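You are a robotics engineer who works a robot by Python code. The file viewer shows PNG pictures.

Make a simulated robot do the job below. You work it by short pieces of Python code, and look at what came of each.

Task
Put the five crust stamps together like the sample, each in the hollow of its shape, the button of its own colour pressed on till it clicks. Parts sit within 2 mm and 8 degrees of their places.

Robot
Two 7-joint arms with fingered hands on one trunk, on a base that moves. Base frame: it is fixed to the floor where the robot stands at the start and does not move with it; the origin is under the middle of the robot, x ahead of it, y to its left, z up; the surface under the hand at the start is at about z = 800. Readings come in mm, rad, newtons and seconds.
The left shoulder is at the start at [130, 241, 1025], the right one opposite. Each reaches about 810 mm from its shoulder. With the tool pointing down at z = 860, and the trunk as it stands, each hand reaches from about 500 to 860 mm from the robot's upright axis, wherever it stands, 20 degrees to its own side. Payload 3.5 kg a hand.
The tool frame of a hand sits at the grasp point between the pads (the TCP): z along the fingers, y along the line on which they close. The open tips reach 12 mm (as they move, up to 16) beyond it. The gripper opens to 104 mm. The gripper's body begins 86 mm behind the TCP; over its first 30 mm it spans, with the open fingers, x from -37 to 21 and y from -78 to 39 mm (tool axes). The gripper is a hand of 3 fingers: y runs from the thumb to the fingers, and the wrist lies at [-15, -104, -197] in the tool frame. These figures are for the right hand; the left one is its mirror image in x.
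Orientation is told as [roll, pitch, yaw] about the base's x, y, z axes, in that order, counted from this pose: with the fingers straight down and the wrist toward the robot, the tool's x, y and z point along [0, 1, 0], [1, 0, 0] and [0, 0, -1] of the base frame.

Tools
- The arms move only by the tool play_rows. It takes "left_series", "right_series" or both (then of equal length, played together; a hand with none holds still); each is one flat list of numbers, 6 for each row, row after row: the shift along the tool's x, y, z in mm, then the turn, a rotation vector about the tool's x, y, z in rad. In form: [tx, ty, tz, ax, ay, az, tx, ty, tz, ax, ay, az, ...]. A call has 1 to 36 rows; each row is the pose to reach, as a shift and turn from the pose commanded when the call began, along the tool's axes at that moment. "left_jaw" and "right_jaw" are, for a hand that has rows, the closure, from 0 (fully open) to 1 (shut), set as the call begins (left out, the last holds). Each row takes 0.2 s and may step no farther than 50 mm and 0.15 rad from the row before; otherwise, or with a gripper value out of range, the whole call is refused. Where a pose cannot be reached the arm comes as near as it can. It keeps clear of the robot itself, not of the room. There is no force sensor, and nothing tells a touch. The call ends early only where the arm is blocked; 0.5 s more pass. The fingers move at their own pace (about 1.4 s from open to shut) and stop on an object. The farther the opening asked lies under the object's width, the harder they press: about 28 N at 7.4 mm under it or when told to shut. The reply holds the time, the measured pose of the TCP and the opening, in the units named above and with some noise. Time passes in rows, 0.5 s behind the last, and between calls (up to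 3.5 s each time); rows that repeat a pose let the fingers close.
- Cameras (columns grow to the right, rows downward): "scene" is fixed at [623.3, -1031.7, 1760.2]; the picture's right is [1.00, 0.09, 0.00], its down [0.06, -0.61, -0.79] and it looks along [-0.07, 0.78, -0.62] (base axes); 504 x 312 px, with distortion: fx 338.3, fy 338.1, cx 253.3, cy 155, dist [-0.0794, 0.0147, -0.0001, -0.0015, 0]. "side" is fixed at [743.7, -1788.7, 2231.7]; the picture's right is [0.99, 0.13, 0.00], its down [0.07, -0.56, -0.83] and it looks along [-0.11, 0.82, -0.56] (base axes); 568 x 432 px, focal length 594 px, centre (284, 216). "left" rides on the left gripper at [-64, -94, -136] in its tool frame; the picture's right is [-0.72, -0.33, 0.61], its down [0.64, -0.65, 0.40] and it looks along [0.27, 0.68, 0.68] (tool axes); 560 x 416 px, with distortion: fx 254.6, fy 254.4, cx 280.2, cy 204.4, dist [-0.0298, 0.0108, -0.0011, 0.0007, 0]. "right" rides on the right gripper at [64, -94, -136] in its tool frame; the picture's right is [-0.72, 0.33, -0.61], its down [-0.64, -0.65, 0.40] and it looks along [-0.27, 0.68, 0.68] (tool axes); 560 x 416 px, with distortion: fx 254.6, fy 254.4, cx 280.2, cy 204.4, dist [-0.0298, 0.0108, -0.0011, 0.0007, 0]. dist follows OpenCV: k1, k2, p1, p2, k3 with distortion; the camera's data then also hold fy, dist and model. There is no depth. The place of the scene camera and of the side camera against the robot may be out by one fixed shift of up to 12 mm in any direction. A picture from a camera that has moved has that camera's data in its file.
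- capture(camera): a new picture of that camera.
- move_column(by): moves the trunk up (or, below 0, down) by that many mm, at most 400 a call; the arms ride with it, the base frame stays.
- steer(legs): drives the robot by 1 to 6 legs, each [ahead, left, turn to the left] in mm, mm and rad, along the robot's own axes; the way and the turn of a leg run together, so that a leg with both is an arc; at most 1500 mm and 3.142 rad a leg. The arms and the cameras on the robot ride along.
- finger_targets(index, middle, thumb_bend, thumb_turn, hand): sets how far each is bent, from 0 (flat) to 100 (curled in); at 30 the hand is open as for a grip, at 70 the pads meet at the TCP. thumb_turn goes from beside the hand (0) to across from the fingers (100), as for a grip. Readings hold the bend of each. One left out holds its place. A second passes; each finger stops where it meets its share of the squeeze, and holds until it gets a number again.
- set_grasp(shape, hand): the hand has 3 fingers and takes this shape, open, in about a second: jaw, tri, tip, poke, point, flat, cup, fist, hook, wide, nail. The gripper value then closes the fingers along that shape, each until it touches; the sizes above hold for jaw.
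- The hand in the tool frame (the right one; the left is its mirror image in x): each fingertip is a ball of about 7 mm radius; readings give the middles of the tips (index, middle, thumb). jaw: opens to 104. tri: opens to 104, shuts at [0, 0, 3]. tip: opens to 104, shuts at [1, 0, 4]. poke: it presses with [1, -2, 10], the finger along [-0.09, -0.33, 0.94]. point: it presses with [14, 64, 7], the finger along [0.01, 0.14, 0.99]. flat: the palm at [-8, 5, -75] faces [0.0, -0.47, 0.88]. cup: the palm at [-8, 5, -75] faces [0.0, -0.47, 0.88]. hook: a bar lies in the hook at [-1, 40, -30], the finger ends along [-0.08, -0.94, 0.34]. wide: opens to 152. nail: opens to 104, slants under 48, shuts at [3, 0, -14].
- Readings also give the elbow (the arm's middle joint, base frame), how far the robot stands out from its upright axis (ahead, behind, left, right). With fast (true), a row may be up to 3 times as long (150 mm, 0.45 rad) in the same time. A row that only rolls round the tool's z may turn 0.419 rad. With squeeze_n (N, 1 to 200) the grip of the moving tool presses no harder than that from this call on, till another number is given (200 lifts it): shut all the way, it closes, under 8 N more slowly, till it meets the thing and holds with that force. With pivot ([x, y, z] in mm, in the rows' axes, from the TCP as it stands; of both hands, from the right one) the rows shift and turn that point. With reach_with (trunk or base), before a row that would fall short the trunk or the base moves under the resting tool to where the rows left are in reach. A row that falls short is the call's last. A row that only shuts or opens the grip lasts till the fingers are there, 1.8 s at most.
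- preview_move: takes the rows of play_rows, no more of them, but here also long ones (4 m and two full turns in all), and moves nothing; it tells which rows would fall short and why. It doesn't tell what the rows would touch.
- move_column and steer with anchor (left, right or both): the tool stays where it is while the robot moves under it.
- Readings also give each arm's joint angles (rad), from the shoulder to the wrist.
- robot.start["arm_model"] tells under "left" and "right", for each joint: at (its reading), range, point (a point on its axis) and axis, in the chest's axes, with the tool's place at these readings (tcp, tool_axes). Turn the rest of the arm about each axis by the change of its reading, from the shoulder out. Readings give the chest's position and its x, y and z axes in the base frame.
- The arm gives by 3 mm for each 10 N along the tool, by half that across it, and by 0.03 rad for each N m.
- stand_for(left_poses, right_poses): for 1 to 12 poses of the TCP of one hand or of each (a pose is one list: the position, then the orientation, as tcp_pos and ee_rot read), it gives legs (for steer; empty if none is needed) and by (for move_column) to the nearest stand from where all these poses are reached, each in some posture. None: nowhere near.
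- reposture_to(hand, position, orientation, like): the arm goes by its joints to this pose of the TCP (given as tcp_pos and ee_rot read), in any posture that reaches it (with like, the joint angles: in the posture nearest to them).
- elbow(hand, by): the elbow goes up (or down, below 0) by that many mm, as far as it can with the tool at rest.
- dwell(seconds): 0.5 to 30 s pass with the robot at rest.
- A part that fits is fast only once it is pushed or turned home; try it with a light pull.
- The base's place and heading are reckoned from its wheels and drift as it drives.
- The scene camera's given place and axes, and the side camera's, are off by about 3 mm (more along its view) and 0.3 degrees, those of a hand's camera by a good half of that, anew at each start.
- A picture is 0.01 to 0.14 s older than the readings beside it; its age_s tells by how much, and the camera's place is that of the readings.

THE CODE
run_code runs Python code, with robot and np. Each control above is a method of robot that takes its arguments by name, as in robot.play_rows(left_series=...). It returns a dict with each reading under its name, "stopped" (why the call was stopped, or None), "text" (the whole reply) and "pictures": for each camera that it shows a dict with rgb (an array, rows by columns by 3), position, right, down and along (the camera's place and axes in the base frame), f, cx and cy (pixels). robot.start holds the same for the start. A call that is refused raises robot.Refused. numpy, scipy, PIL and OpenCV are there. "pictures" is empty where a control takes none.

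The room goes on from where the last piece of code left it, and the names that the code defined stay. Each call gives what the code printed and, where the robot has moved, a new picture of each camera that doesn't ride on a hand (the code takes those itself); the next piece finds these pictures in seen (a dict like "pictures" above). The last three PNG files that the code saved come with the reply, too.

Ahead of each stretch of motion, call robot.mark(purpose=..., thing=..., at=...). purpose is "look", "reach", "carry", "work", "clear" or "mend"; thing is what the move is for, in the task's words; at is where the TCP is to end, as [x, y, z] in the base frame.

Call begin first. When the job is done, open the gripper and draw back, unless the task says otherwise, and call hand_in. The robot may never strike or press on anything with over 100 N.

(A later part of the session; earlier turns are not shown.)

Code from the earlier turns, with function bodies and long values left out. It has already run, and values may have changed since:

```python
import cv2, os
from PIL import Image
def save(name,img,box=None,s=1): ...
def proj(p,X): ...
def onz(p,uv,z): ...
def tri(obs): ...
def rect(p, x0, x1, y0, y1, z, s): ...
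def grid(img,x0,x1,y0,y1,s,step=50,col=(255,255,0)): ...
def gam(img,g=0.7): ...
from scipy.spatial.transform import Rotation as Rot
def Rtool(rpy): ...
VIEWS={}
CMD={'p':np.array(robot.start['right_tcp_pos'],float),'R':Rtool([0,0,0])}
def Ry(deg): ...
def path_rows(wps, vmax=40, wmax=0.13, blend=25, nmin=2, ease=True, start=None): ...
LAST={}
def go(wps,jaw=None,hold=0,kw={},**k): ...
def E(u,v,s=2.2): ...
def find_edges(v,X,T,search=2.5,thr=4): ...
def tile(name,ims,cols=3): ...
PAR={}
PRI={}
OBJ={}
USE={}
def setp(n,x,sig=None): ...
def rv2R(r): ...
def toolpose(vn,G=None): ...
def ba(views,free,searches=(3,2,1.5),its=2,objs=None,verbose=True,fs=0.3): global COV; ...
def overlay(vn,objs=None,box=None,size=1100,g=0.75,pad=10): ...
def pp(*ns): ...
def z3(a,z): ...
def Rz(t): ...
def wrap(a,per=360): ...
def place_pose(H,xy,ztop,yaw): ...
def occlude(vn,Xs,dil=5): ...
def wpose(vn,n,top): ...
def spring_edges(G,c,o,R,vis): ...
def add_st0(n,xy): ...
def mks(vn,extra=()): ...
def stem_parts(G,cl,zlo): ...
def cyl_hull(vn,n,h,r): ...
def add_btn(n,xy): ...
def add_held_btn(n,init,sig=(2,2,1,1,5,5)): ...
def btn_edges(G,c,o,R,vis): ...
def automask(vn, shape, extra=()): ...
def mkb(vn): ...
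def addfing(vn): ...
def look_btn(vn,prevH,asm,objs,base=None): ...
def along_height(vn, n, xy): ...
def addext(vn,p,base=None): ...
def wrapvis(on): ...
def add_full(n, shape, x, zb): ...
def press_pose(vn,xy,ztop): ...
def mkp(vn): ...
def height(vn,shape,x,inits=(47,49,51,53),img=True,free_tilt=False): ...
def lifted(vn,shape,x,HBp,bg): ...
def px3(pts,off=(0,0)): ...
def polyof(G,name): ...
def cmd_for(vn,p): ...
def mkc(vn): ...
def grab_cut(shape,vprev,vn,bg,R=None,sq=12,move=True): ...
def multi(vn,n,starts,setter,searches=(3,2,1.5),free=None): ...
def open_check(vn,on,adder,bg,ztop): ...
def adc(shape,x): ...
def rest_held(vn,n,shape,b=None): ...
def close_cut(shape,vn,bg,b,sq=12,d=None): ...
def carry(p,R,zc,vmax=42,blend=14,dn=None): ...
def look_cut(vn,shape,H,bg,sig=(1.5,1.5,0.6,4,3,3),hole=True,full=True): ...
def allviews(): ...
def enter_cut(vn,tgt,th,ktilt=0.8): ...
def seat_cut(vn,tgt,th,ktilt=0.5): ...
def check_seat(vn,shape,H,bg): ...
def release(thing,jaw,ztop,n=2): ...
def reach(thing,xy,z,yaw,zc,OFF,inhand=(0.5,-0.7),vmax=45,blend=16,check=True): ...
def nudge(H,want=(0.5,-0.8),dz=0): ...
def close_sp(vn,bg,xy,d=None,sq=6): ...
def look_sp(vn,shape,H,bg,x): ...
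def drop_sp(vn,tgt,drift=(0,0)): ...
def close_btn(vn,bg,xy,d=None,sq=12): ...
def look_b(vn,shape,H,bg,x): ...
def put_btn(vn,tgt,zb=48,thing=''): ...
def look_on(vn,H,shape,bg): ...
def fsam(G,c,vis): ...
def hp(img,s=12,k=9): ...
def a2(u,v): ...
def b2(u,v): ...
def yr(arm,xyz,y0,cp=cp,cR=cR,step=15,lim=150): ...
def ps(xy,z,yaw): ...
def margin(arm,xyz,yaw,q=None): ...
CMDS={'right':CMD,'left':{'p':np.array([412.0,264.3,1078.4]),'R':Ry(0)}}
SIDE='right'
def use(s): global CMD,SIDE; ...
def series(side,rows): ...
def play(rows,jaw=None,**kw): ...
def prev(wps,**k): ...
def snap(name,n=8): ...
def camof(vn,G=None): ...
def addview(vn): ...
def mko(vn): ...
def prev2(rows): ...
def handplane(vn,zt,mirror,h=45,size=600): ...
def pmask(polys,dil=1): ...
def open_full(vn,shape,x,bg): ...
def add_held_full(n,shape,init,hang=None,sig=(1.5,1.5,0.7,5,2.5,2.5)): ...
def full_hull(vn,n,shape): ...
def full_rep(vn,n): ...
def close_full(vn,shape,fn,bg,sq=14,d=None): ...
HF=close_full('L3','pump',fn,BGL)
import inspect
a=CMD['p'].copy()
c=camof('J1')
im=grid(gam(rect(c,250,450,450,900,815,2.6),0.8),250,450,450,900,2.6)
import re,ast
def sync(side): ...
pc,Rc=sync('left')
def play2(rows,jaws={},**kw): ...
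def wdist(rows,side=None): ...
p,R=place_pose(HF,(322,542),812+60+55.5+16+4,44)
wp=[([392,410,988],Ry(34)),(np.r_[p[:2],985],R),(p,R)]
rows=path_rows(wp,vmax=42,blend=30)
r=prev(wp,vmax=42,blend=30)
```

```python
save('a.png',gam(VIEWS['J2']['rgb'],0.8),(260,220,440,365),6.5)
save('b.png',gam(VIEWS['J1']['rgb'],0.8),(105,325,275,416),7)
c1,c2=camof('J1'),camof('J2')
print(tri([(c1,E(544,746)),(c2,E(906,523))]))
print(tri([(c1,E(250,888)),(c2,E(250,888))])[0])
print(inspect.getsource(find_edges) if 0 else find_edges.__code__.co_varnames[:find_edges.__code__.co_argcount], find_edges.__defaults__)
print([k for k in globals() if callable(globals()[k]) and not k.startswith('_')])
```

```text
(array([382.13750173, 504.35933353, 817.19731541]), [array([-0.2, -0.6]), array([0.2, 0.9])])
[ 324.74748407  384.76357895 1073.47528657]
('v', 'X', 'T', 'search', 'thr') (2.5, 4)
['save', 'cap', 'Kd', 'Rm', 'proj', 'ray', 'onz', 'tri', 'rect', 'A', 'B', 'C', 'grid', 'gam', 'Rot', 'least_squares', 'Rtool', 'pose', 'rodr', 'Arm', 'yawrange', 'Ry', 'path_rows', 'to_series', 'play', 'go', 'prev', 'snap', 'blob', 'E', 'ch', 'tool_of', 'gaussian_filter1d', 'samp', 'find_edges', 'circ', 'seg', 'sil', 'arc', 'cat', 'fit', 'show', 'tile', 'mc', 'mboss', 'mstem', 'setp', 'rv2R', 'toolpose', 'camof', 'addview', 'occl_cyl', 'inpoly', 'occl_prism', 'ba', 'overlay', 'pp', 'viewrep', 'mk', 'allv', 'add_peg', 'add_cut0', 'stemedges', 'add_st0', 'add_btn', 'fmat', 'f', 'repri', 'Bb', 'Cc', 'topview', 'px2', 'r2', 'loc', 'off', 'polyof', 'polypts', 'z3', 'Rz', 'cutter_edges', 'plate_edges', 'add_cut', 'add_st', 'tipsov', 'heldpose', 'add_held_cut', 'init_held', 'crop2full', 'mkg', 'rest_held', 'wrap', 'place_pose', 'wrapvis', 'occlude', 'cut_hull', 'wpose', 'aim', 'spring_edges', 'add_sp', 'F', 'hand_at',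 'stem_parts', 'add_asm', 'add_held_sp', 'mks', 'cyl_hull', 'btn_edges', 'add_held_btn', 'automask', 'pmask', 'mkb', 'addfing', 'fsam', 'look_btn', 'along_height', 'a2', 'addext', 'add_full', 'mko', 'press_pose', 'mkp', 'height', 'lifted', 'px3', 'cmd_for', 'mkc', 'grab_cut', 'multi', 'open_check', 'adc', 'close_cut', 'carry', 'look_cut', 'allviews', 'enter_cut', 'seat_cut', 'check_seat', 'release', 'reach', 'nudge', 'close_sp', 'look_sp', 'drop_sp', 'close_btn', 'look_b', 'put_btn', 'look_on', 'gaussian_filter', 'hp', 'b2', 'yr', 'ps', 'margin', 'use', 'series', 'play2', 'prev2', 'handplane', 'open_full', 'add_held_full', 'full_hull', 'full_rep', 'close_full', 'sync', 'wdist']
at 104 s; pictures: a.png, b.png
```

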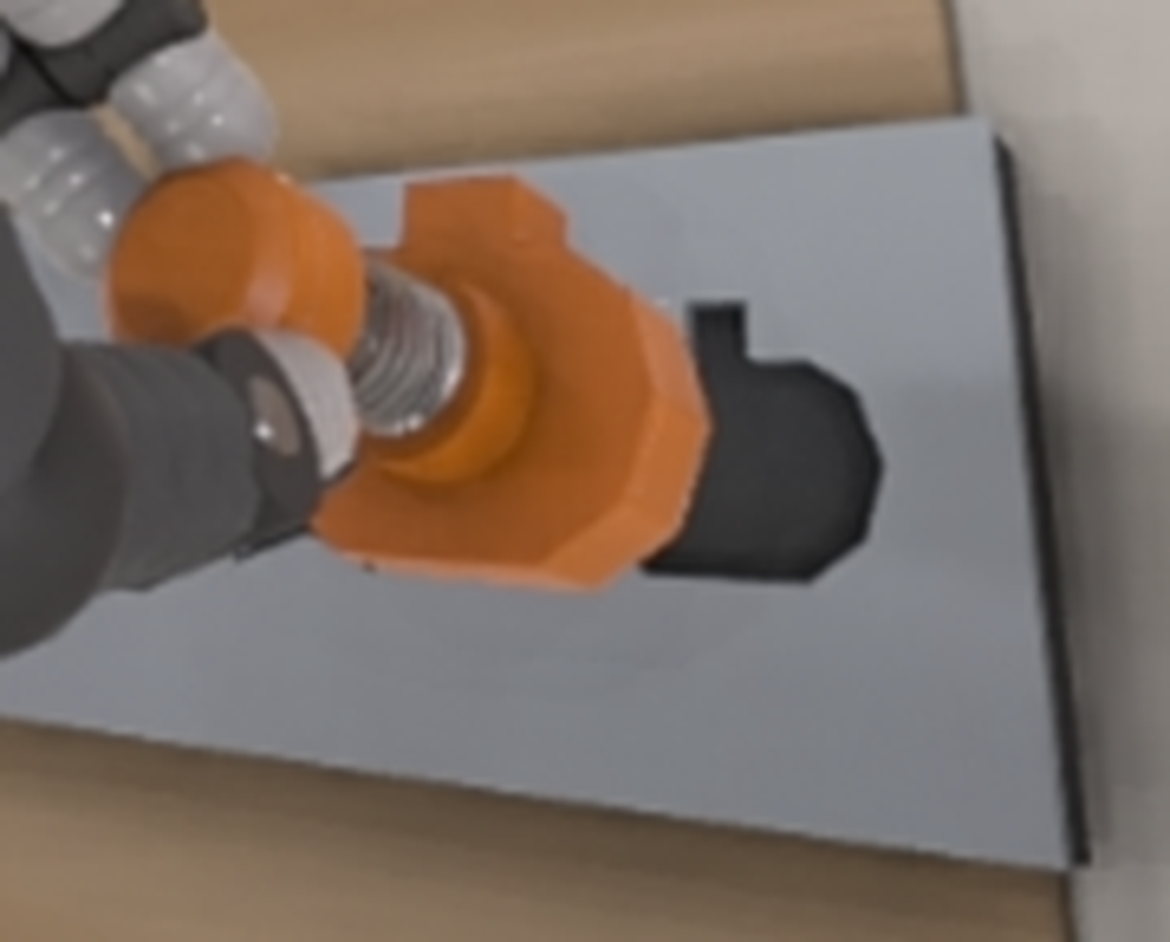

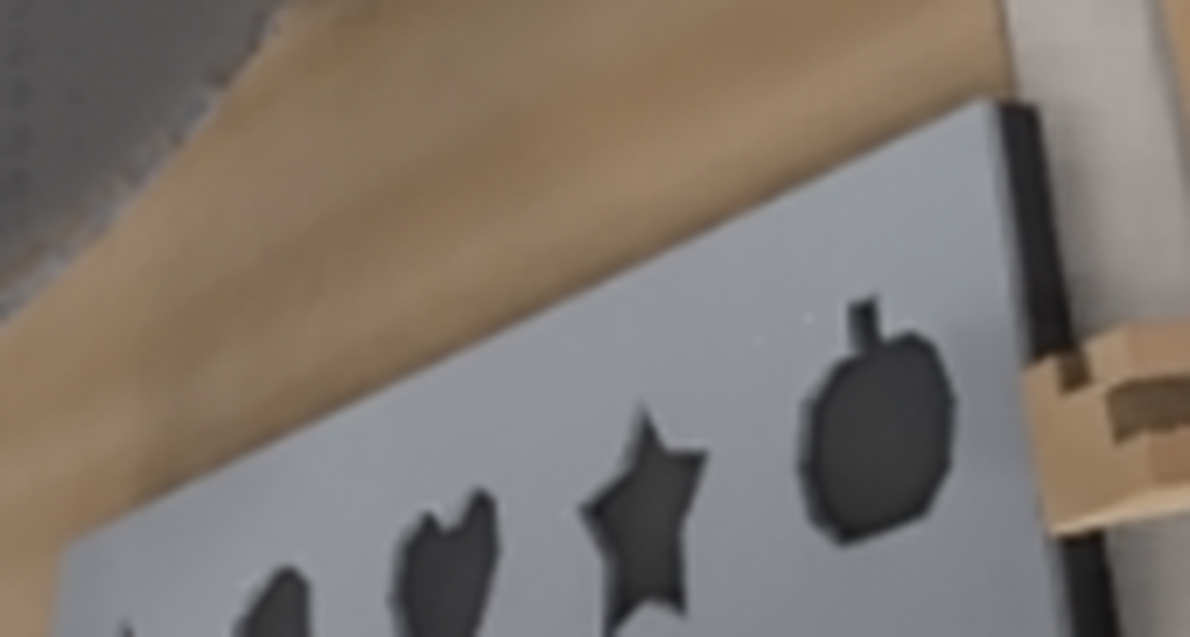

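```python
def offpoly(P,d):
    P=np.array(P,float); area=0.5*np.sum(P[:,0]*np.roll(P[:,1],-1)-np.roll(P[:,0],-1)*P[:,1]); s=np.sign(area)
    e=np.roll(P,-1,0)-P; e/=np.linalg.norm(e,axis=1)[:,None]; n=s*np.c_[e[:,1],-e[:,0]]; n0=np.roll(n,1,0)
    return P+d*(n+n0)/(1+(n*n0).sum(1))[:,None],n
ORDER=['pump','star','heart','acorn','leaf']
setp('jig',[322.5,539,11.0,817.0],[10,10,3,6]); setp('jigd',[50,50,-45,345,75,4.0],[5,5,6,12,3,0.5]); setp('hold',[3.8],[0.6])
HTH={'pump':0,'star':0,'heart':180,'acorn':180,'leaf':0}
for s in ORDER: setp('ho_'+s,[0,0,HTH[s]],[3,0.7,0.7] if s!='pump' else [0.01,0.01,0.7])
def jigpose(G): a=G['jig']; return np.array([a[0],a[1],a[3]]),Rz(a[2])
def holpose(s,G=None):
    G=G or PAR; o,R=jigpose(G); h=G['ho_'+s]
    return o+R@[h[0],h[1]+ORDER.index(s)*G['jigd'][4],0],G['jig'][2]+h[2]
def board_edges(G,c,vis):
    o,R=jigpose(G); f,b,n,e=G['jigd'][:4]; L=[]
    for p,q,k in (((f,n),(f,e),60),((-b,n),(-b,e),60),((-b,n),(f,n),30),((-b,e),(f,e),15)):
        u=(np.arange(k)+.5)/k
        if k==60: u=u**1.5*0.98+0.01
        X=np.outer(1-u,[*p,0])+np.outer(u,[*q,0]); t=np.array([*q,0.])-[*p,0]; L.append((X,np.tile(t/np.linalg.norm(t),(k,1))))
    X=np.concatenate([l[0] for l in L]); T=np.concatenate([l[1] for l in L]); V=np.ones(len(X),bool)
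    cl=R.T@(c['position']-o)
    # the dark base shows where a side faces the camera: the edge that is seen is the foot of the light layer
    d=G['jigd'][5]
    if cl[0]>f: X[:60,2]=-d
    if cl[0]<-b: X[60:120,2]=-d
    if cl[1]<n: X[120:150,2]=-d
    return o+X@R.T,T@R.T,V
OBJ['board']={'p':['jig','jigd'],'f':board_edges}; wrapvis('board')
def add_hol(s):
    P0=polyof(PAR,'P_'+s); Q0,_=offpoly(P0,-3.8); ln=np.linalg.norm(np.roll(Q0,-1,0)-Q0,axis=1); ks=np.where(ln>3,np.maximum(1,(ln/2.0).astype(int)),0)
    def f(G,c,vis):
        o,th=holpose(s,G); R=Rz(th); Q,n=offpoly(P0,-G['hold'][0]); cl=R.T@(c['position']-o); X=[];T=[];V=[]
        for i,k in enumerate(ks):
            if not k: continue
            p,q=Q[i],Q[(i+1)%len(Q)]; m=1.0/ln[i]; u=m+(1-2*m)*(np.arange(k)+.5)/k; t=(q-p)/np.linalg.norm(q-p)
            sl=-(cl[:2]-(p+q)/2)@n[i]/cl[2]   # >0: this wall is seen
            X.append(z3(np.outer(1-u,p)+np.outer(u,q),-max(0,min(1,sl*20))*G['jigd'][5]*0.4)); T.append(np.tile([*t,0],(k,1))); V.append(np.full(k,sl<0.25))
        return o+np.concatenate(X)@R.T,np.concatenate(T)@R.T,np.concatenate(V)
    OBJ['hol_'+s]={'p':['jig','jigd','hold','ho_'+s],'f':f}; wrapvis('hol_'+s)
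for s in ORDER: add_hol(s)
for vn in ('J1','J2'):
    mkb(vn); addfing(vn); add_held_full('H_'+vn,'pump',HF,sig=(2,2,1,6,3,3)); occlude(vn,full_hull(vn,'H_'+vn,'pump'),9); addfing(vn)
m=np.zeros((416,560),np.uint8); cv2.fillPoly(m,[np.round(np.array([E(550,822),E(660,808),E(665,865),E(558,888)])).astype(np.int32)],1); VIEWS['J1']['mask2']|=m>0
USE['J1']=['board','hol_pump','hol_star','hol_heart','H_J1']; USE['J2']=['board','hol_pump','H_J2']
Image.fromarray(overlay('J1',USE['J1'][:-1],size=1100,pad=8)).save('a.png'); Image.fromarray(overlay('J2',USE['J2'],size=1100,pad=8)).save('b.png')
```

```text
at 104 s; pictures: a.png, b.png
```

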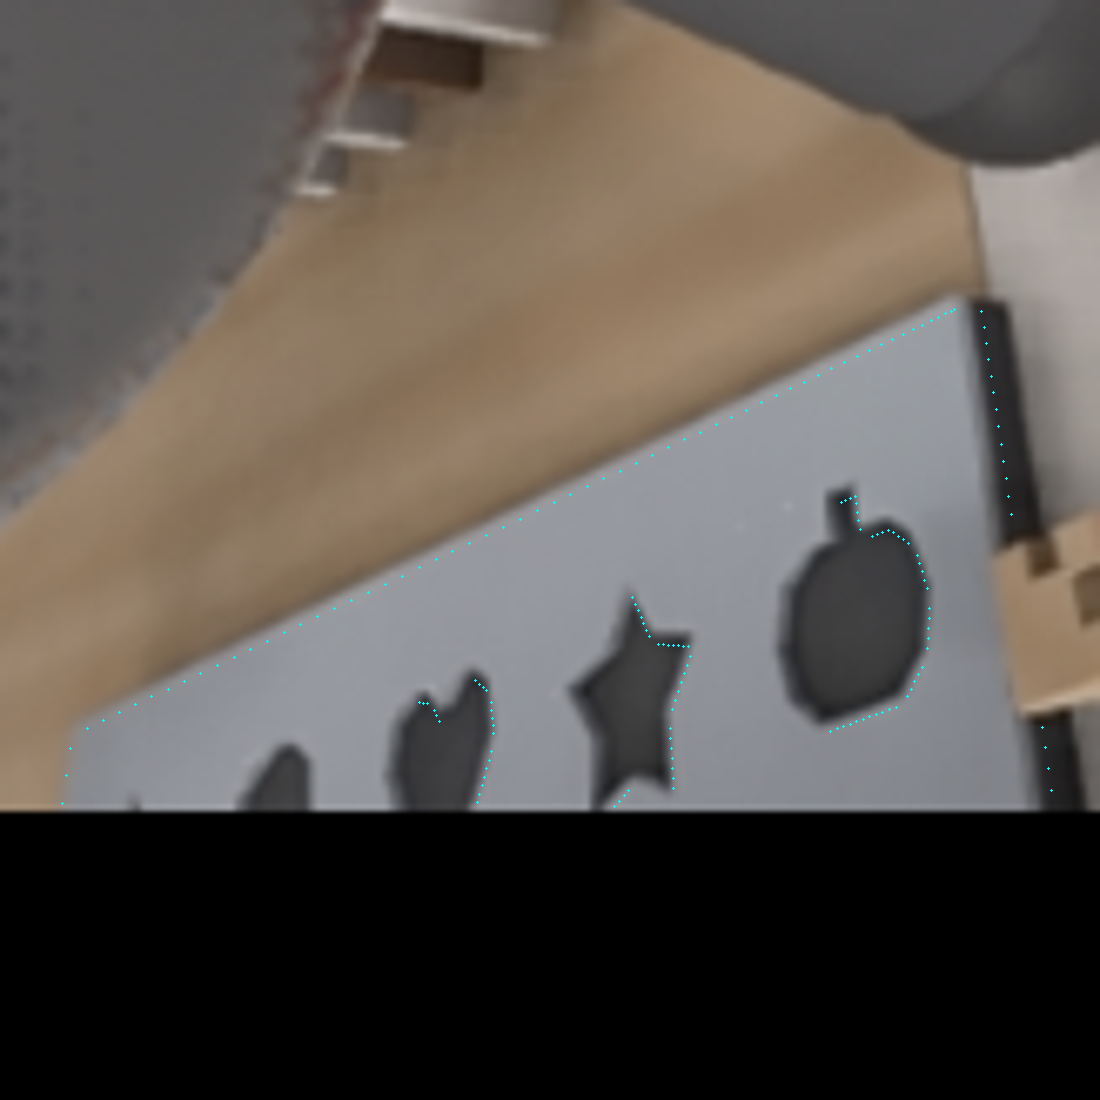

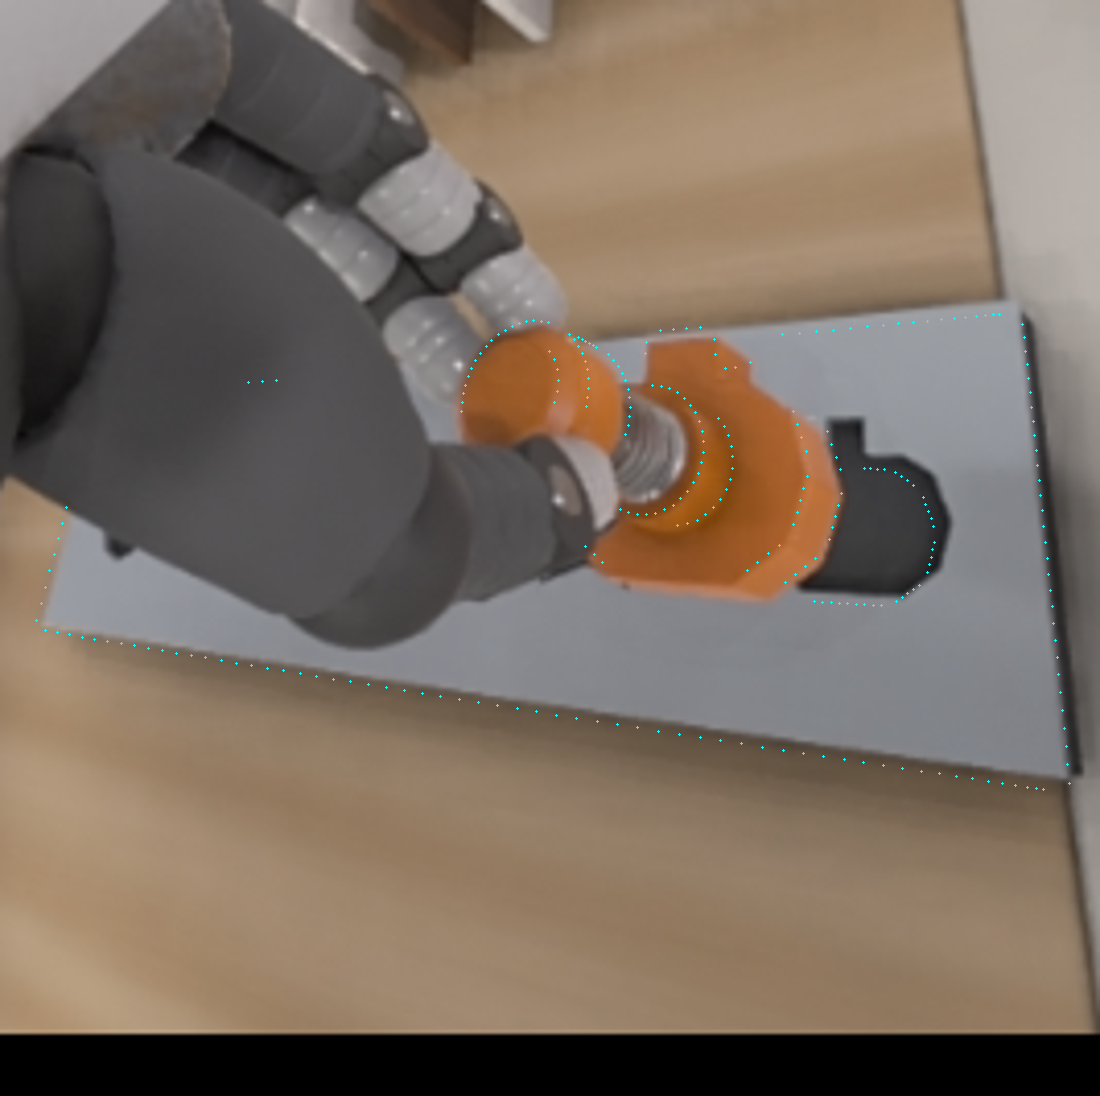

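```python
PAR['jig'][:]=[326,537,11,818.5]; PAR['jigd'][:]=[50,50,-42,345,75,4]
JP=lambda k:k in('jig','jigd','hold') or k.startswith('ho_')
JO=['board']+['hol_'+s for s in ORDER]
ba(['J1','J2'],lambda k:k in('jig','jigd'),objs=JO,searches=(5,4,3,2))
ba(['J1','J2'],lambda k:JP(k) or k in('v:J1','v:J2'),objs=JO,searches=(2,1.5,1.5)); pp('jig','jigd','hold','ho_pump','ho_star','ho_heart','v:J1','v:J2')
for vn in ('J1','J2'):
    n='H_'+vn
    multi(vn,n,[HF+[dx,dy,0,0,0,0] for dx,dy in((0,0),(-1.5,0),(0,1.5),(-1.5,1.5))],lambda s: PAR.__setitem__(n,np.array(s,float)),searches=(4,3,2,1.5))
    ba([vn],lambda k:k in(n,n+'_h'),objs=[n],searches=(1.5,1.5)); pp(n,n+'_h'); full_rep(vn,n)
print(holpose('pump'))
Image.fromarray(overlay('J1',USE['J1'][:-1],size=1100,pad=8)).save('a.png'); Image.fromarray(overlay('J2',USE['J2'],box=(265,215,440,390),size=1100,pad=8)).save('b.png')
```

```text
J1 board:80/0.10 hol_pump:38/0.19 hol_star:31/0.10 hol_heart:22/0.09
J2 board:115/0.10 hol_pump:37/0.16
J1 board:79/0.04 hol_pump:38/0.08 hol_star:31/0.07 hol_heart:22/0.08
J2 board:115/0.08 hol_pump:37/0.09
  jig [324.98 535.48  11.04 820.59] +-[0.57 1.06 0.09 1.44]
  jigd [ 49.92  49.66 -41.44 338.54  74.18   4.2 ] +-[0.3  0.3  0.29 2.25 0.52 0.36]
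  hold [3.45] +-[0.13]
  ho_pump [-0.   -0.    0.19] +-[0.01 0.01 0.47]
  ho_star [ 0.16  0.03 -0.1 ] +-[0.28 0.4  0.54]
  ho_heart [  0.06  -0.04 180.14] +-[0.38 0.64 0.64]
  v:J1 [ 0.37 -0.02 -0.3  -0.2  -0.14  0.02] +-[0.56 0.67 0.62 0.31 0.37 0.29]
  v:J2 [-0.39  0.04  0.25  0.02  0.05 -0.17] +-[0.56 0.67 0.62 0.37 0.38 0.3 ]
70.0 (118, 0.15340393459476176) [ -1.57   1.36   3.27 -31.27  -0.21   1.03]
69.9 (118, 0.14677393846913267) [ -1.56   1.36   3.27 -31.27  -0.21   1.03]
69.9 (118, 0.15664874842114213) [ -1.57   1.36   3.27 -31.27  -0.21   1.02]
J1 H_J1:118/0.14
  H_J1 [ -1.55   1.36   3.28 -31.22  -0.28   1.11] +-[0.43 0.24 0.54 0.76 0.33 0.39]
  H_J1_h [55.45  0.02  0.07] +-[0.38 0.26 0.25]
rim [396.88 296.97 976.45] cutter bottom [395.8  296.16 921.01] heading -12.5 tilt [1.15 0.9 ] hang 55.45
63.6 (114, 0.23454333266491964) [ -1.96   2.14   3.91 -34.36  -0.06   1.1 ]
63.1 (115, 0.2507980836239964) [ -1.57   2.28   3.48 -33.8    0.03   1.51]
63.1 (114, 0.24925185448322684) [ -1.55   2.28   3.46 -33.82   0.03   1.52]
J2 H_J2:115/0.22
  H_J2 [ -2.12   2.12   4.06 -34.4   -0.05   1.16] +-[0.5  0.27 0.62 0.83 0.38 0.45]
  H_J2_h [55.34  0.14 -0.02] +-[0.38 0.25 0.25]
rim [320.93 542.77 931.47] cutter bottom [320.31 542.21 876.14] heading 9.4 tilt [0.79 0.59] hang 55.34
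(array([324.9787929 , 535.47594183, 820.58932305]), np.float64(11.227937170921477))
at 104 s; pictures: a.png, b.png
```

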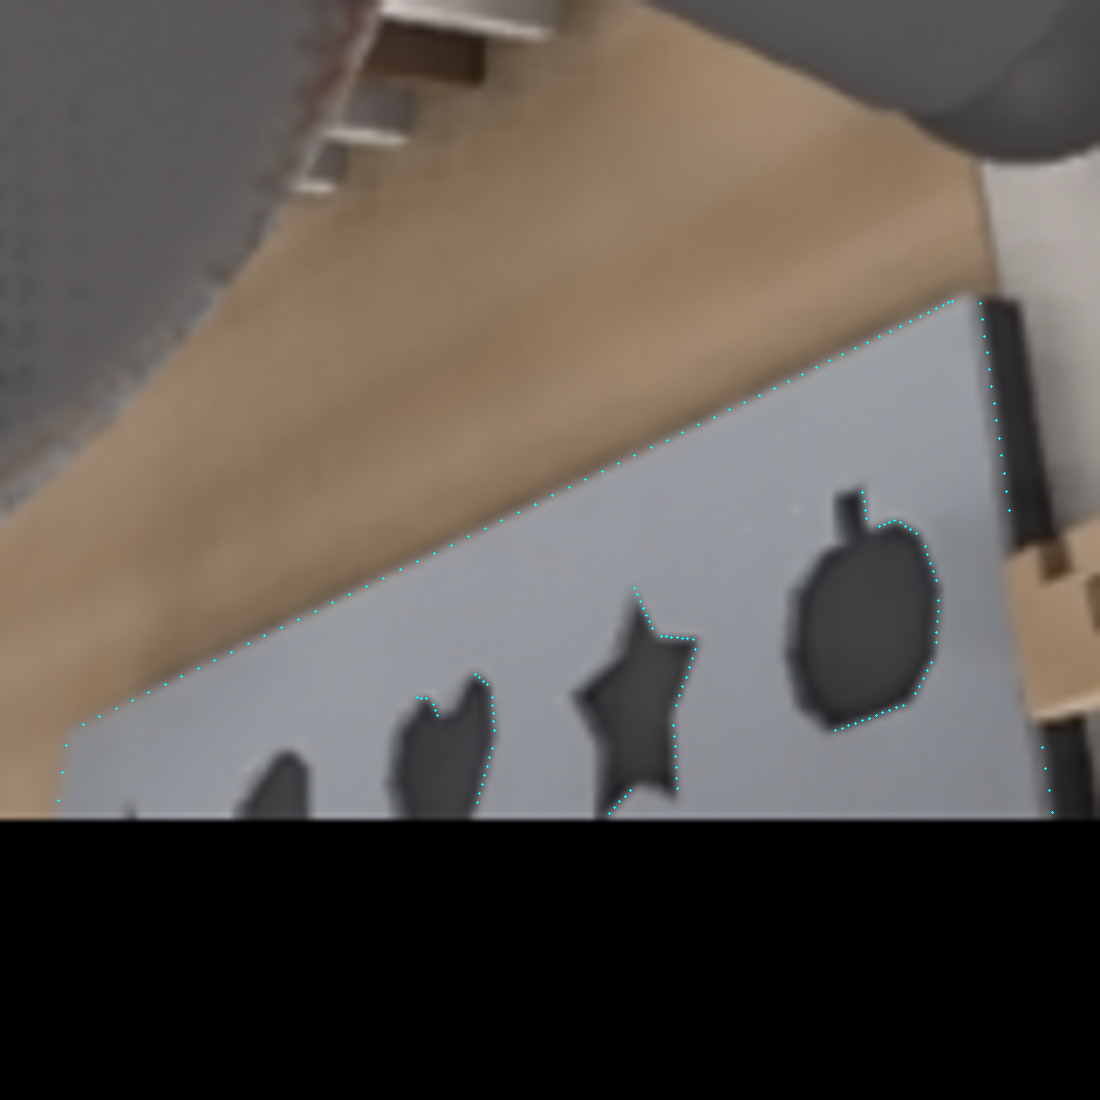

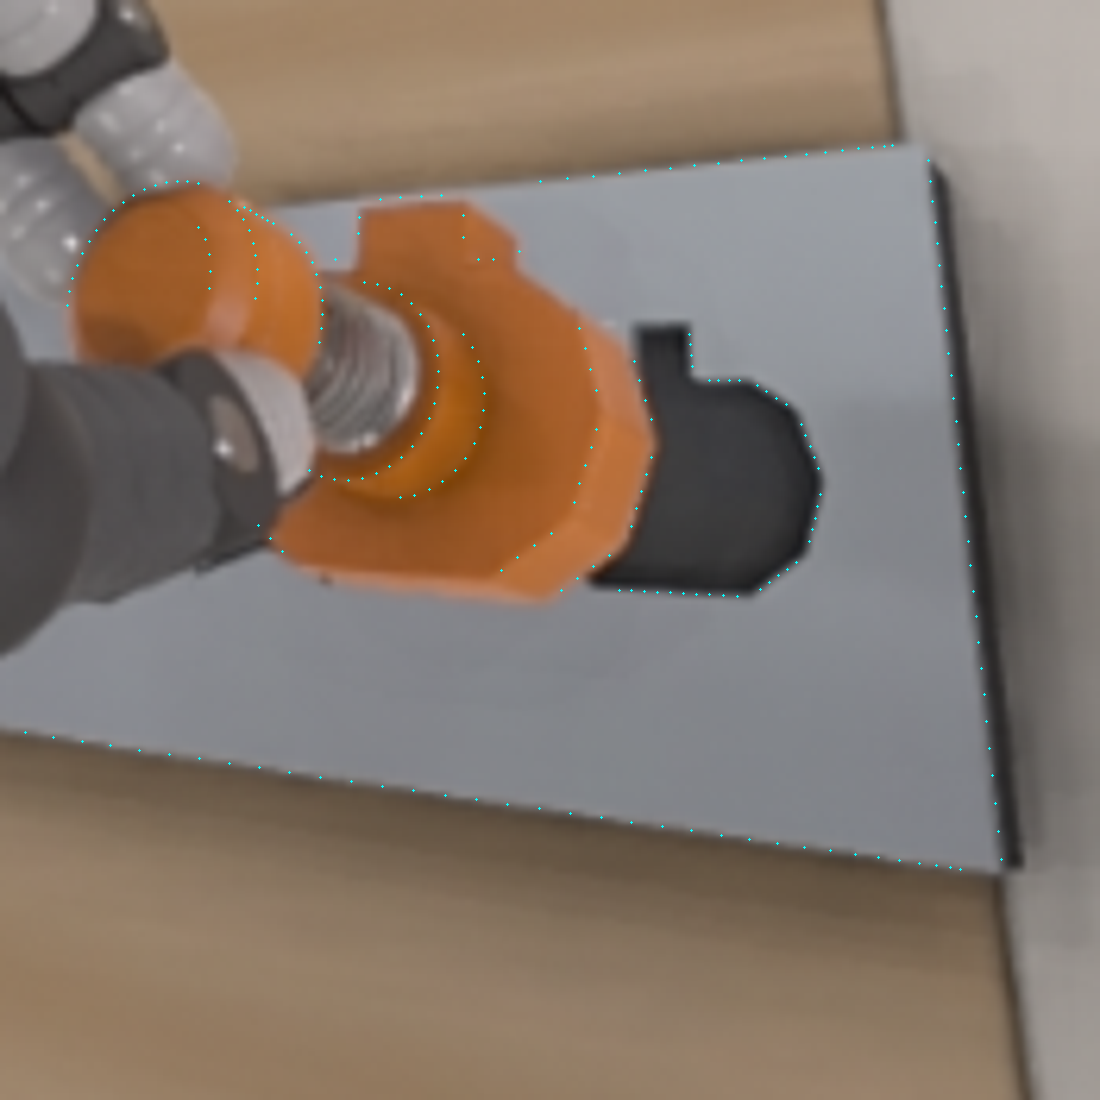

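```python
vn='J2'; n='H_J2'
H0=PAR[n].copy(); PRI[n]=(H0.copy(),np.array([3,3,1,6,3,3.]))
multi(vn,n,[H0+[dx,dy,dz,dt,0,0] for dx,dy in((0,0),(-1,1),(-0.6,0.6),(-1.5,1.5),(0,1),(-1,0)) for dz in(0,-1) for dt in(0,3)],lambda s: PAR.__setitem__(n,np.array(s,float)),searches=(2,1.5,1.2))
ba([vn],lambda k:k in(n,n+'_h'),objs=[n],searches=(1.5,1.2)); pp(n,n+'_h'); full_rep(vn,n)
VIEWS['J2']['mask']=VIEWS['J2']['mask']
Image.fromarray(overlay('J2',[n],size=1100,pad=8)).save('b.png')
Image.fromarray(overlay('J1',['H_J1'],size=1100,pad=8)).save('a.png')
```

```text
66.5 (111, 0.20617548386417317) [ -2.41   2.07   4.35 -34.73  -0.14   0.89]
66.0 (111, 0.20942074849505674) [ -2.29   2.1    4.22 -34.58  -0.11   1.  ]
64.5 (113, 0.25034632245812083) [ -1.63   2.28   3.5  -33.86   0.08   1.65]
J2 H_J2:109/0.20
  H_J2 [ -2.55   2.12   4.39 -34.67  -0.32   0.71] +-[0.46 0.27 0.6  0.77 0.39 0.4 ]
  H_J2_h [55.26  0.1   0.01] +-[0.38 0.25 0.25]
rim [320.77 542.5  931.8 ] cutter bottom [320.6  542.07 876.54] heading 9.2 tilt [0.27 0.47] hang 55.26
at 104 s; pictures: b.png, a.png
```

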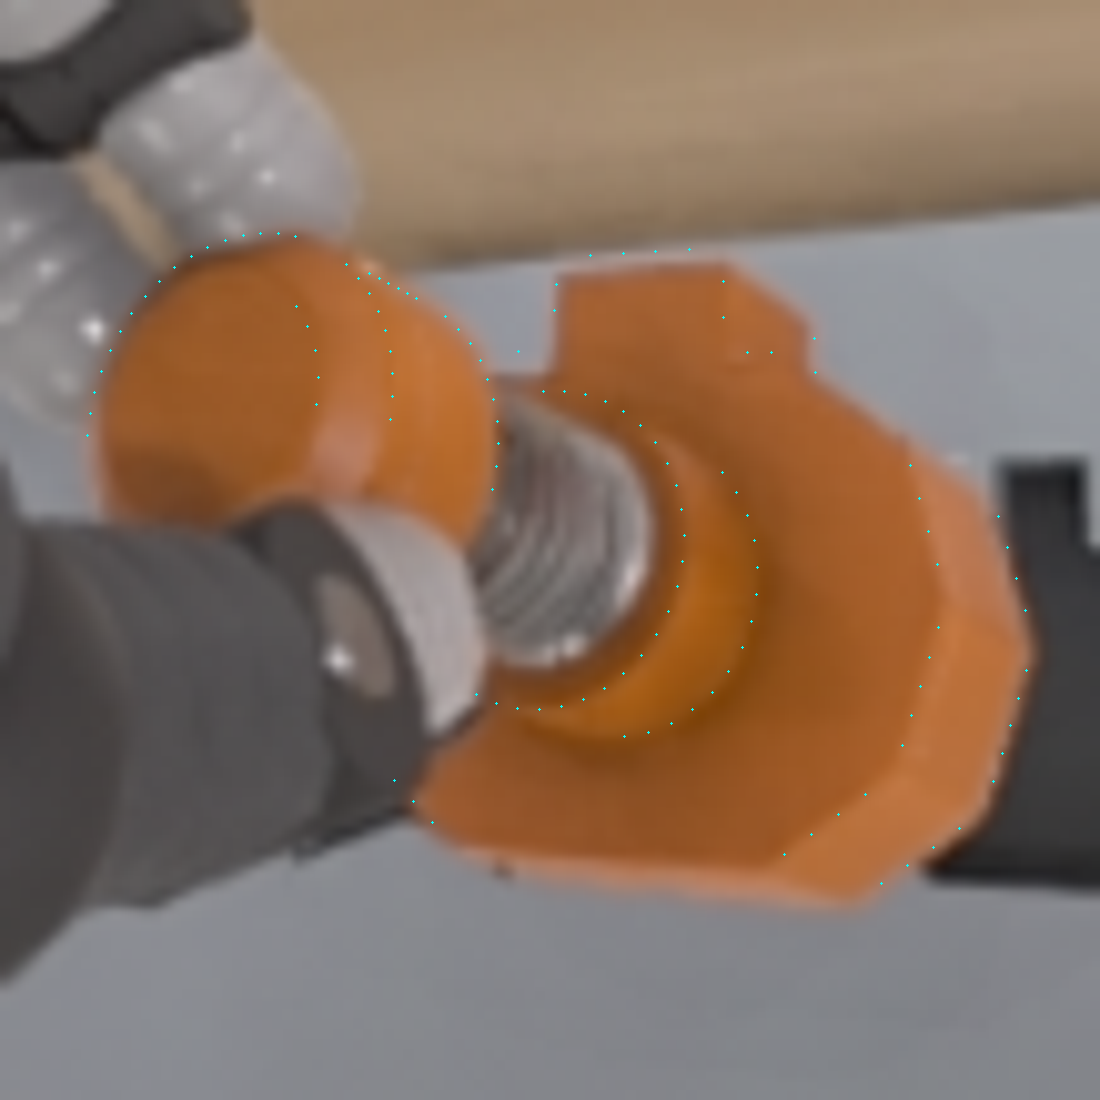

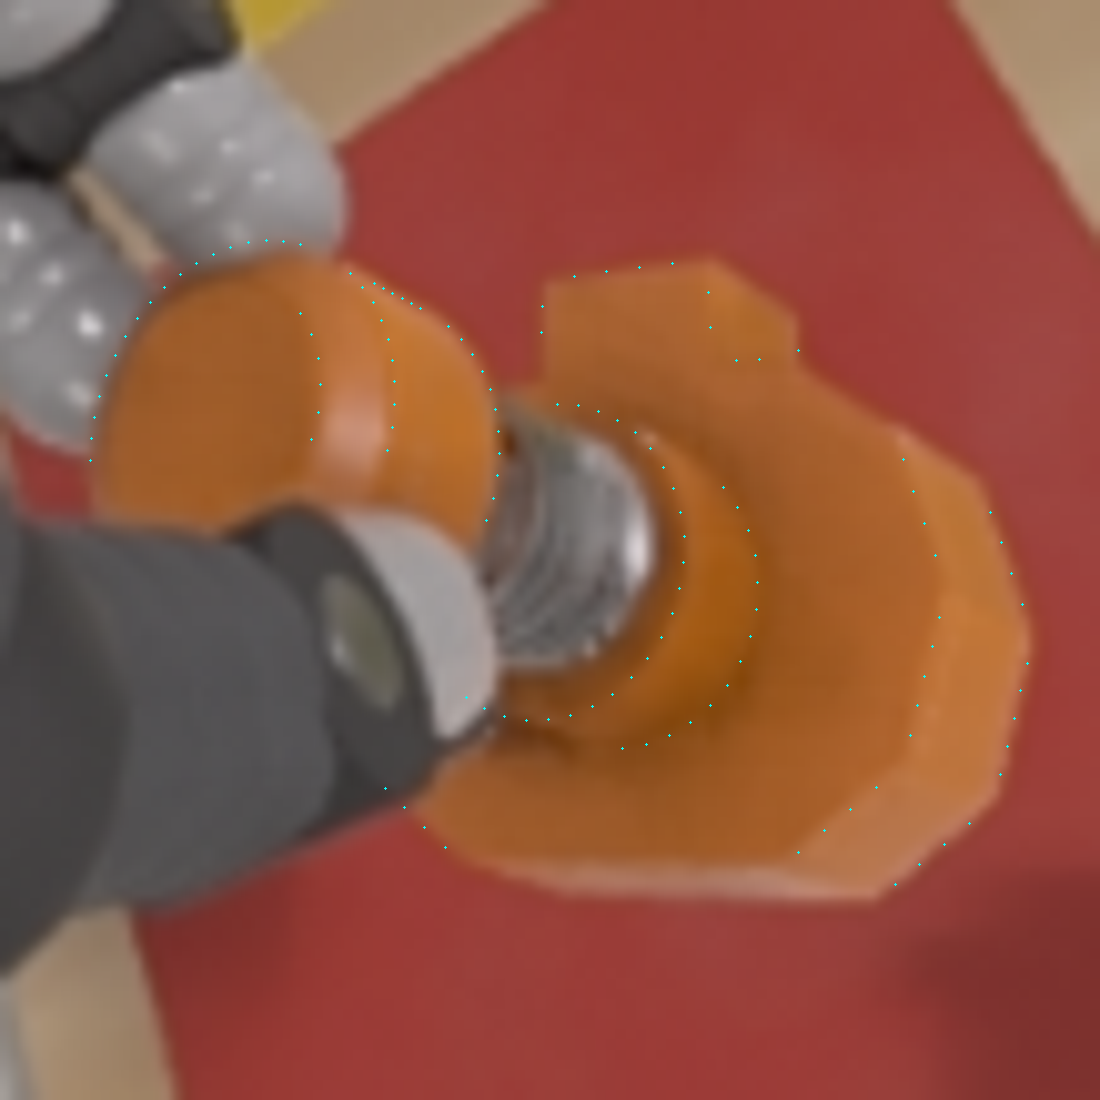

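```python
def aimfull(vn,n,xy,zrim,th,ktilt=0.5):
    h,dx,dy=PAR[n+'_h']
    v=VIEWS[vn]; tp,tR=toolpose(vn); o,R,t0=wpose(vn,n,PAR['dbt'][0])
    D=Rz(wrap(th-t0))@rv2R(np.cross(R[:,2],[0,0,1])*ktilt)
    ref=o+R@[dx,dy,-50]
    tp2=np.array([*xy,zrim-50])+D@(tp-ref)
    return v['cmd']['p']+(tp2-tp), D@v['cmd']['R']
PAR['H_J2'][:]=[-2.2,2.1,3.9,-33.8,0,1.0]
o,th=holpose('pump'); p1,R1=aimfull('J2','H_J2',o[:2],o[2]+55.5+6,th); print(p1,CMD['p'])
go([(p1,R1)],vmax=25)
def look_hol(vn,shape,H,bg,views=None):
    v=snap(vn); addview(vn); mkb(vn); n='H_'+vn
    add_held_full(n,shape,H,sig=(2,2,0.4,6,3,3)); occlude(vn,full_hull(vn,n,shape),7); addfing(vn); USE[vn]=list(bg)+[n]
    ba([vn],lambda k:k=='v:'+vn,objs=bg,searches=(5,4,3,2),verbose=False)
    multi(vn,n,[np.array(H)+[dx,dy,0,0,0,0] for dx,dy in((0,0),(1.5,0),(-1.5,0),(0,1.5),(0,-1.5))],lambda s: PAR.__setitem__(n,np.array(s,float)),searches=(3,2,1.5))
    ba([vn],lambda k:k in(n,n+'_h'),objs=[n],searches=(1.5,1.2)); pp(n,n+'_h')
    occlude(vn,full_hull(vn,n,shape),7); addfing(vn)
    JV.append(vn)
    ba(JV,lambda k:JP(k) or k[2:] in JV and k[:2]=='v:',objs=JO,searches=(2,1.5,1.5)); pp('jig','jigd','hold','ho_'+shape,'v:'+vn)
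    o,b,th=full_rep(vn,n); q,t=holpose(shape); print('hollow',np.round(q,2),round(t,1),'stamp - hollow',np.round(b-q,2),round(wrap(th-t),1))
    Image.fromarray(overlay(vn,USE[vn],box=(235,200,435,400),size=1100)).save('b.png'); save('a.png',gam(v['rgb'],0.8),None,2.2)
JV=['J1','J2']
look_hol('J3','pump',PAR['H_J2'].copy(),['board'])
```

```text
[328.42329116 535.93059728 894.51197057] [324.22237703 542.99977852 943.71779819]
left t 105.7 rows 4 stop None tcp [329.6 536.  893.5] err [ 1.2  0.1 -1. ] [-0.001  0.     0.   ] gap 17.5 tips [[-5.6, 13.3, 3.8], [10.5, 12.9, 3.9], [0.3, -17.4, 2.1]] q [2.107, 2.183, -1.417, 2.398, 1.19, -1.522, 0.942]
60.2 (105, 0.22634717008077562) [ -2.     1.71   3.71 -32.48   0.62   1.07]
60.2 (107, 0.24715479762227674) [ -1.96   1.67   3.7  -32.52   0.64   1.08]
59.9 (107, 0.2515008339261263) [ -1.96   1.68   3.7  -32.5    0.64   1.09]
J3 H_J3:104/0.22
  H_J3 [ -1.98   1.7    3.71 -32.38   0.65   1.3 ] +-[0.32 0.19 0.35 0.78 0.36 0.38]
  H_J3_h [55.44  0.18  0.07] +-[0.38 0.26 0.25]
J1 board:79/0.04 hol_pump:38/0.07 hol_star:31/0.07 hol_heart:22/0.07
J2 board:115/0.08 hol_pump:37/0.09
J3 board:109/0.07
  jig [325.15 535.39  11.04 820.11] +-[0.45 0.84 0.07 1.25]
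  jigd [ 49.92  49.65 -41.47 338.57  74.17   4.17] +-[0.28 0.29 0.29 2.08 0.49 0.36]
  hold [3.44] +-[0.13]
  ho_pump [-0.   -0.    0.19] +-[0.01 0.01 0.46]
  v:J3 [-0.28  0.28  0.59  0.02  0.05  0.01] +-[0.45 0.49 0.5  0.39 0.38 0.25]
rim [326.14 535.52 881.49] cutter bottom [325.23 535.38 826.05] heading 12.8 tilt [1.1  0.25] hang 55.44
hollow [325.15 535.39 820.11] 11.2 stamp - hollow [ 0.08 -0.02  5.95] 1.6
at 106 s; pictures: scene, side, b.png, a.png
```

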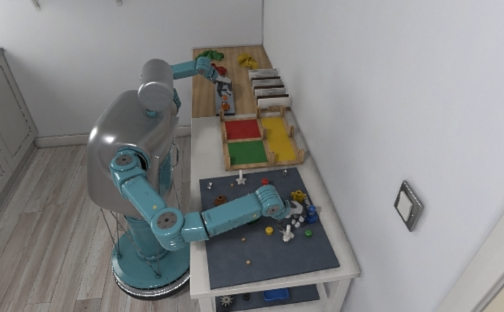

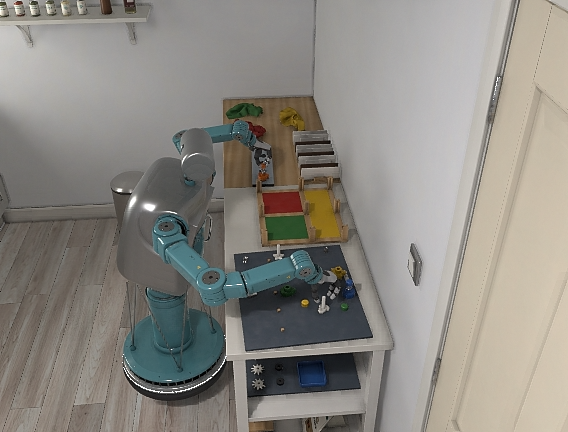

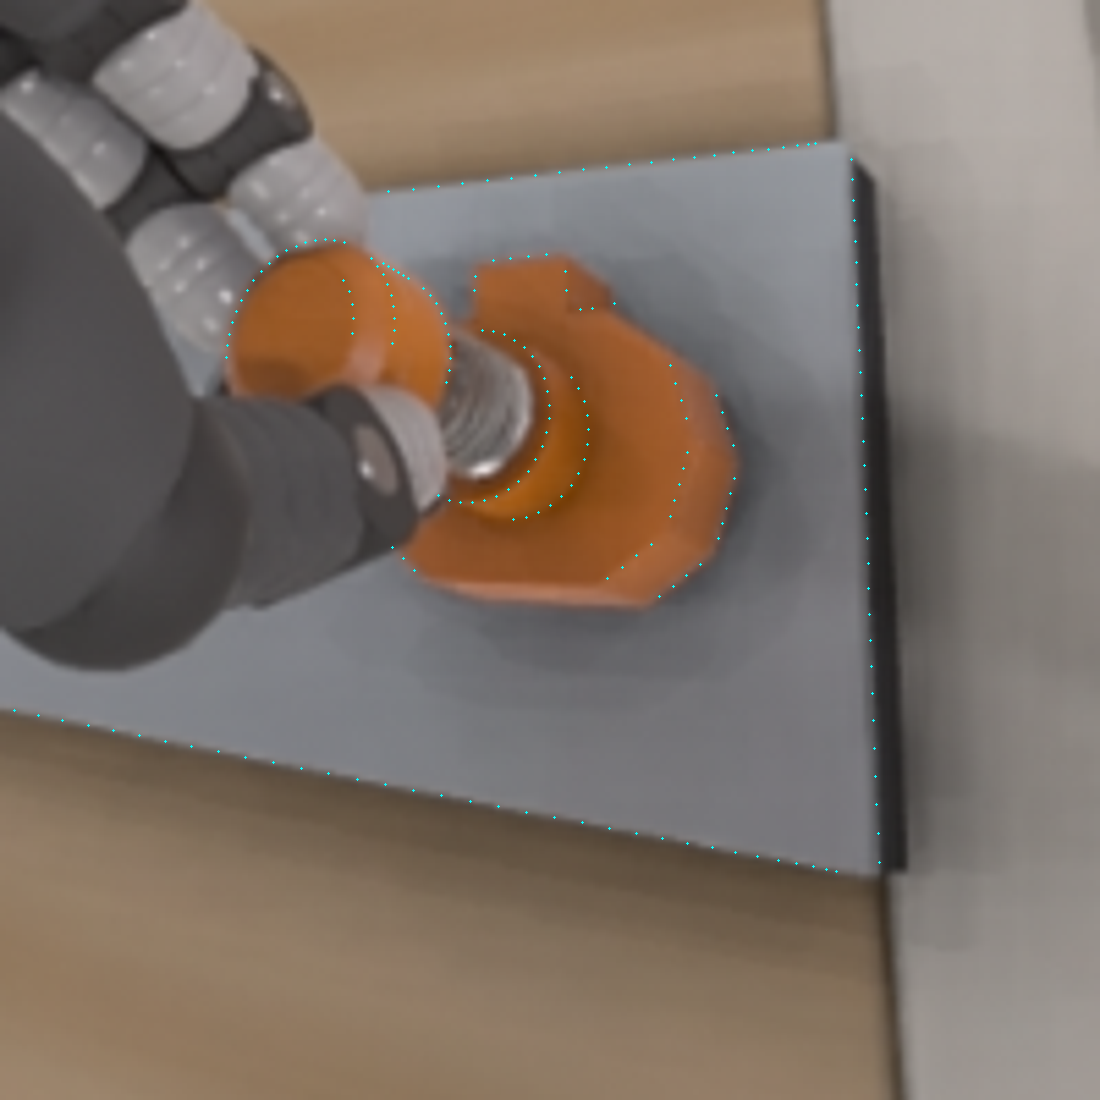

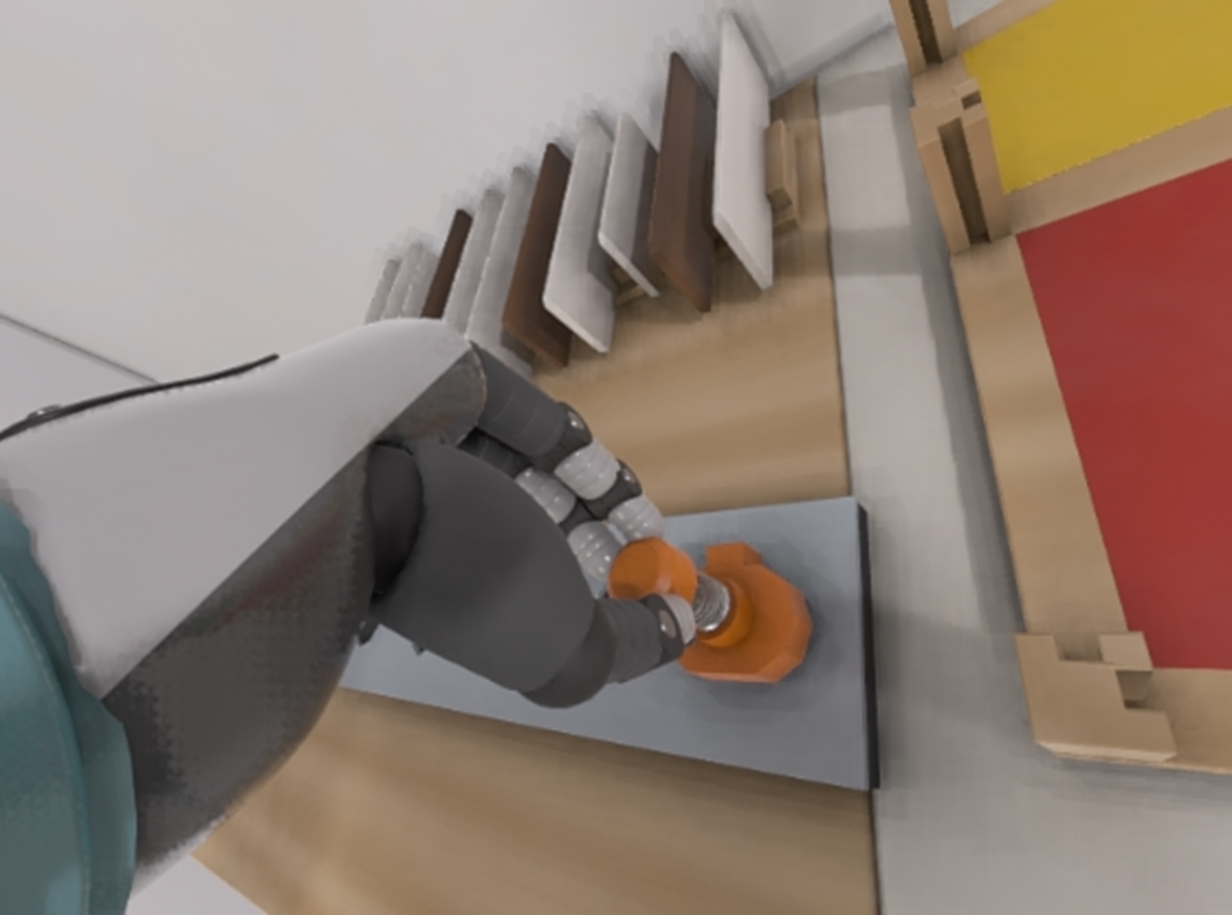

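```python
def set_in(vn,shape,zr=47.0,d=(0,0),dth=0):
    q,t=holpose(shape); p2,R2=aimfull(vn,'H_'+vn,q[:2]+d,q[2]+zr,t+dth); p0=CMD['p'].copy()
    play([(np.r_[p2[:2],p0[2]+(p2[2]-p0[2])*u],R2) for u in (0.3,0.6,0.82,1)])
def check_in(vn,shape,H,bg):
    v=snap(vn); v['contact']=True; addview(vn); mkb(vn); n='H_'+vn
    add_held_full(n,shape,H,hang=(49,5),sig=(1.5,1.5,0.4,5,2,2)); occlude(vn,full_hull(vn,n,shape),9); addfing(vn); USE[vn]=list(bg)+[n]
    ba([vn],lambda k:k=='v:'+vn,objs=bg,searches=(5,4,3,2),verbose=False); res=[]
    for h in (45,47,49,51.5,54):
        PAR[n]=np.array(H,float); PAR[n+'_h'][:]=[h,0,0]
        st=ba([vn],lambda k:k in(n,n+'_h'),objs=[n],searches=(2,1.5,1.2),verbose=False)
        c=camof(vn); X,T,V=OBJ[n]['f'](PAR,c,True); uv,nn,w=find_edges(c,X[V],T[V],1.5); r=((proj(c,X[V])-uv)*nn).sum(1)
        res.append((float((w*np.exp(-(r/0.5)**2)).sum()),PAR[n].copy(),PAR[n+'_h'].copy())); print(h,round(res[-1][0],1),np.round(PAR[n],2),np.round(PAR[n+'_h'],2))
    _,PAR[n],PAR[n+'_h']=max(res,key=lambda r:r[0])
    o,b,th=full_rep(vn,n); q,t=holpose(shape); print('stamp - hollow',np.round(b-q,2),round(wrap(th-t),1),'rim over board %.1f'%(o[2]-q[2])); pp('v:'+vn)
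    Image.fromarray(overlay(vn,USE[vn],box=(255,220,405,370),size=1100)).save('b.png')
set_in('J3','pump')
check_in('J4','pump',PAR['H_J3'].copy(),['board'])
```

```text
left t 107.0 rows 4 stop None tcp [328.4 536.8 880.8] err [0.8 1.1 0.6] [ 0.001  0.002 -0.001] gap 17.5 tips [[-5.6, 13.3, 3.8], [10.5, 12.9, 3.9], [0.3, -17.4, 2.1]] q [2.101, 2.22, -1.468, 2.41, 1.162, -1.454, 0.92]
45 57.8 [ -1.92   1.46   3.63 -32.22   1.39   1.26] [47.65 -0.15  0.14]
47 57.9 [ -1.91   1.46   3.63 -32.19   1.39   1.26] [47.67 -0.15  0.14]
49 60.7 [ -1.87   1.47   3.59 -31.85   1.34   1.24] [47.83 -0.07  0.12]
51.5 37.0 [ -1.88   1.53   3.69 -33.19   0.46   1.33] [49.27  0.   -0.01]
54 36.1 [ -2.     1.5    3.82 -32.04   0.39   1.44] [49.73 -0.08 -0.07]
rim [325.23 535.38 868.13] cutter bottom [324.26 535.84 820.32] heading 11.8 tilt [ 1.05 -0.43] hang 47.83
stamp - hollow [-0.89  0.45  0.21] 0.6 rim over board 48.0
  v:J4 [-0.28 -0.73 -0.18 -0.07  0.07  0.12]
at 107 s; pictures: scene, side, b.png
```

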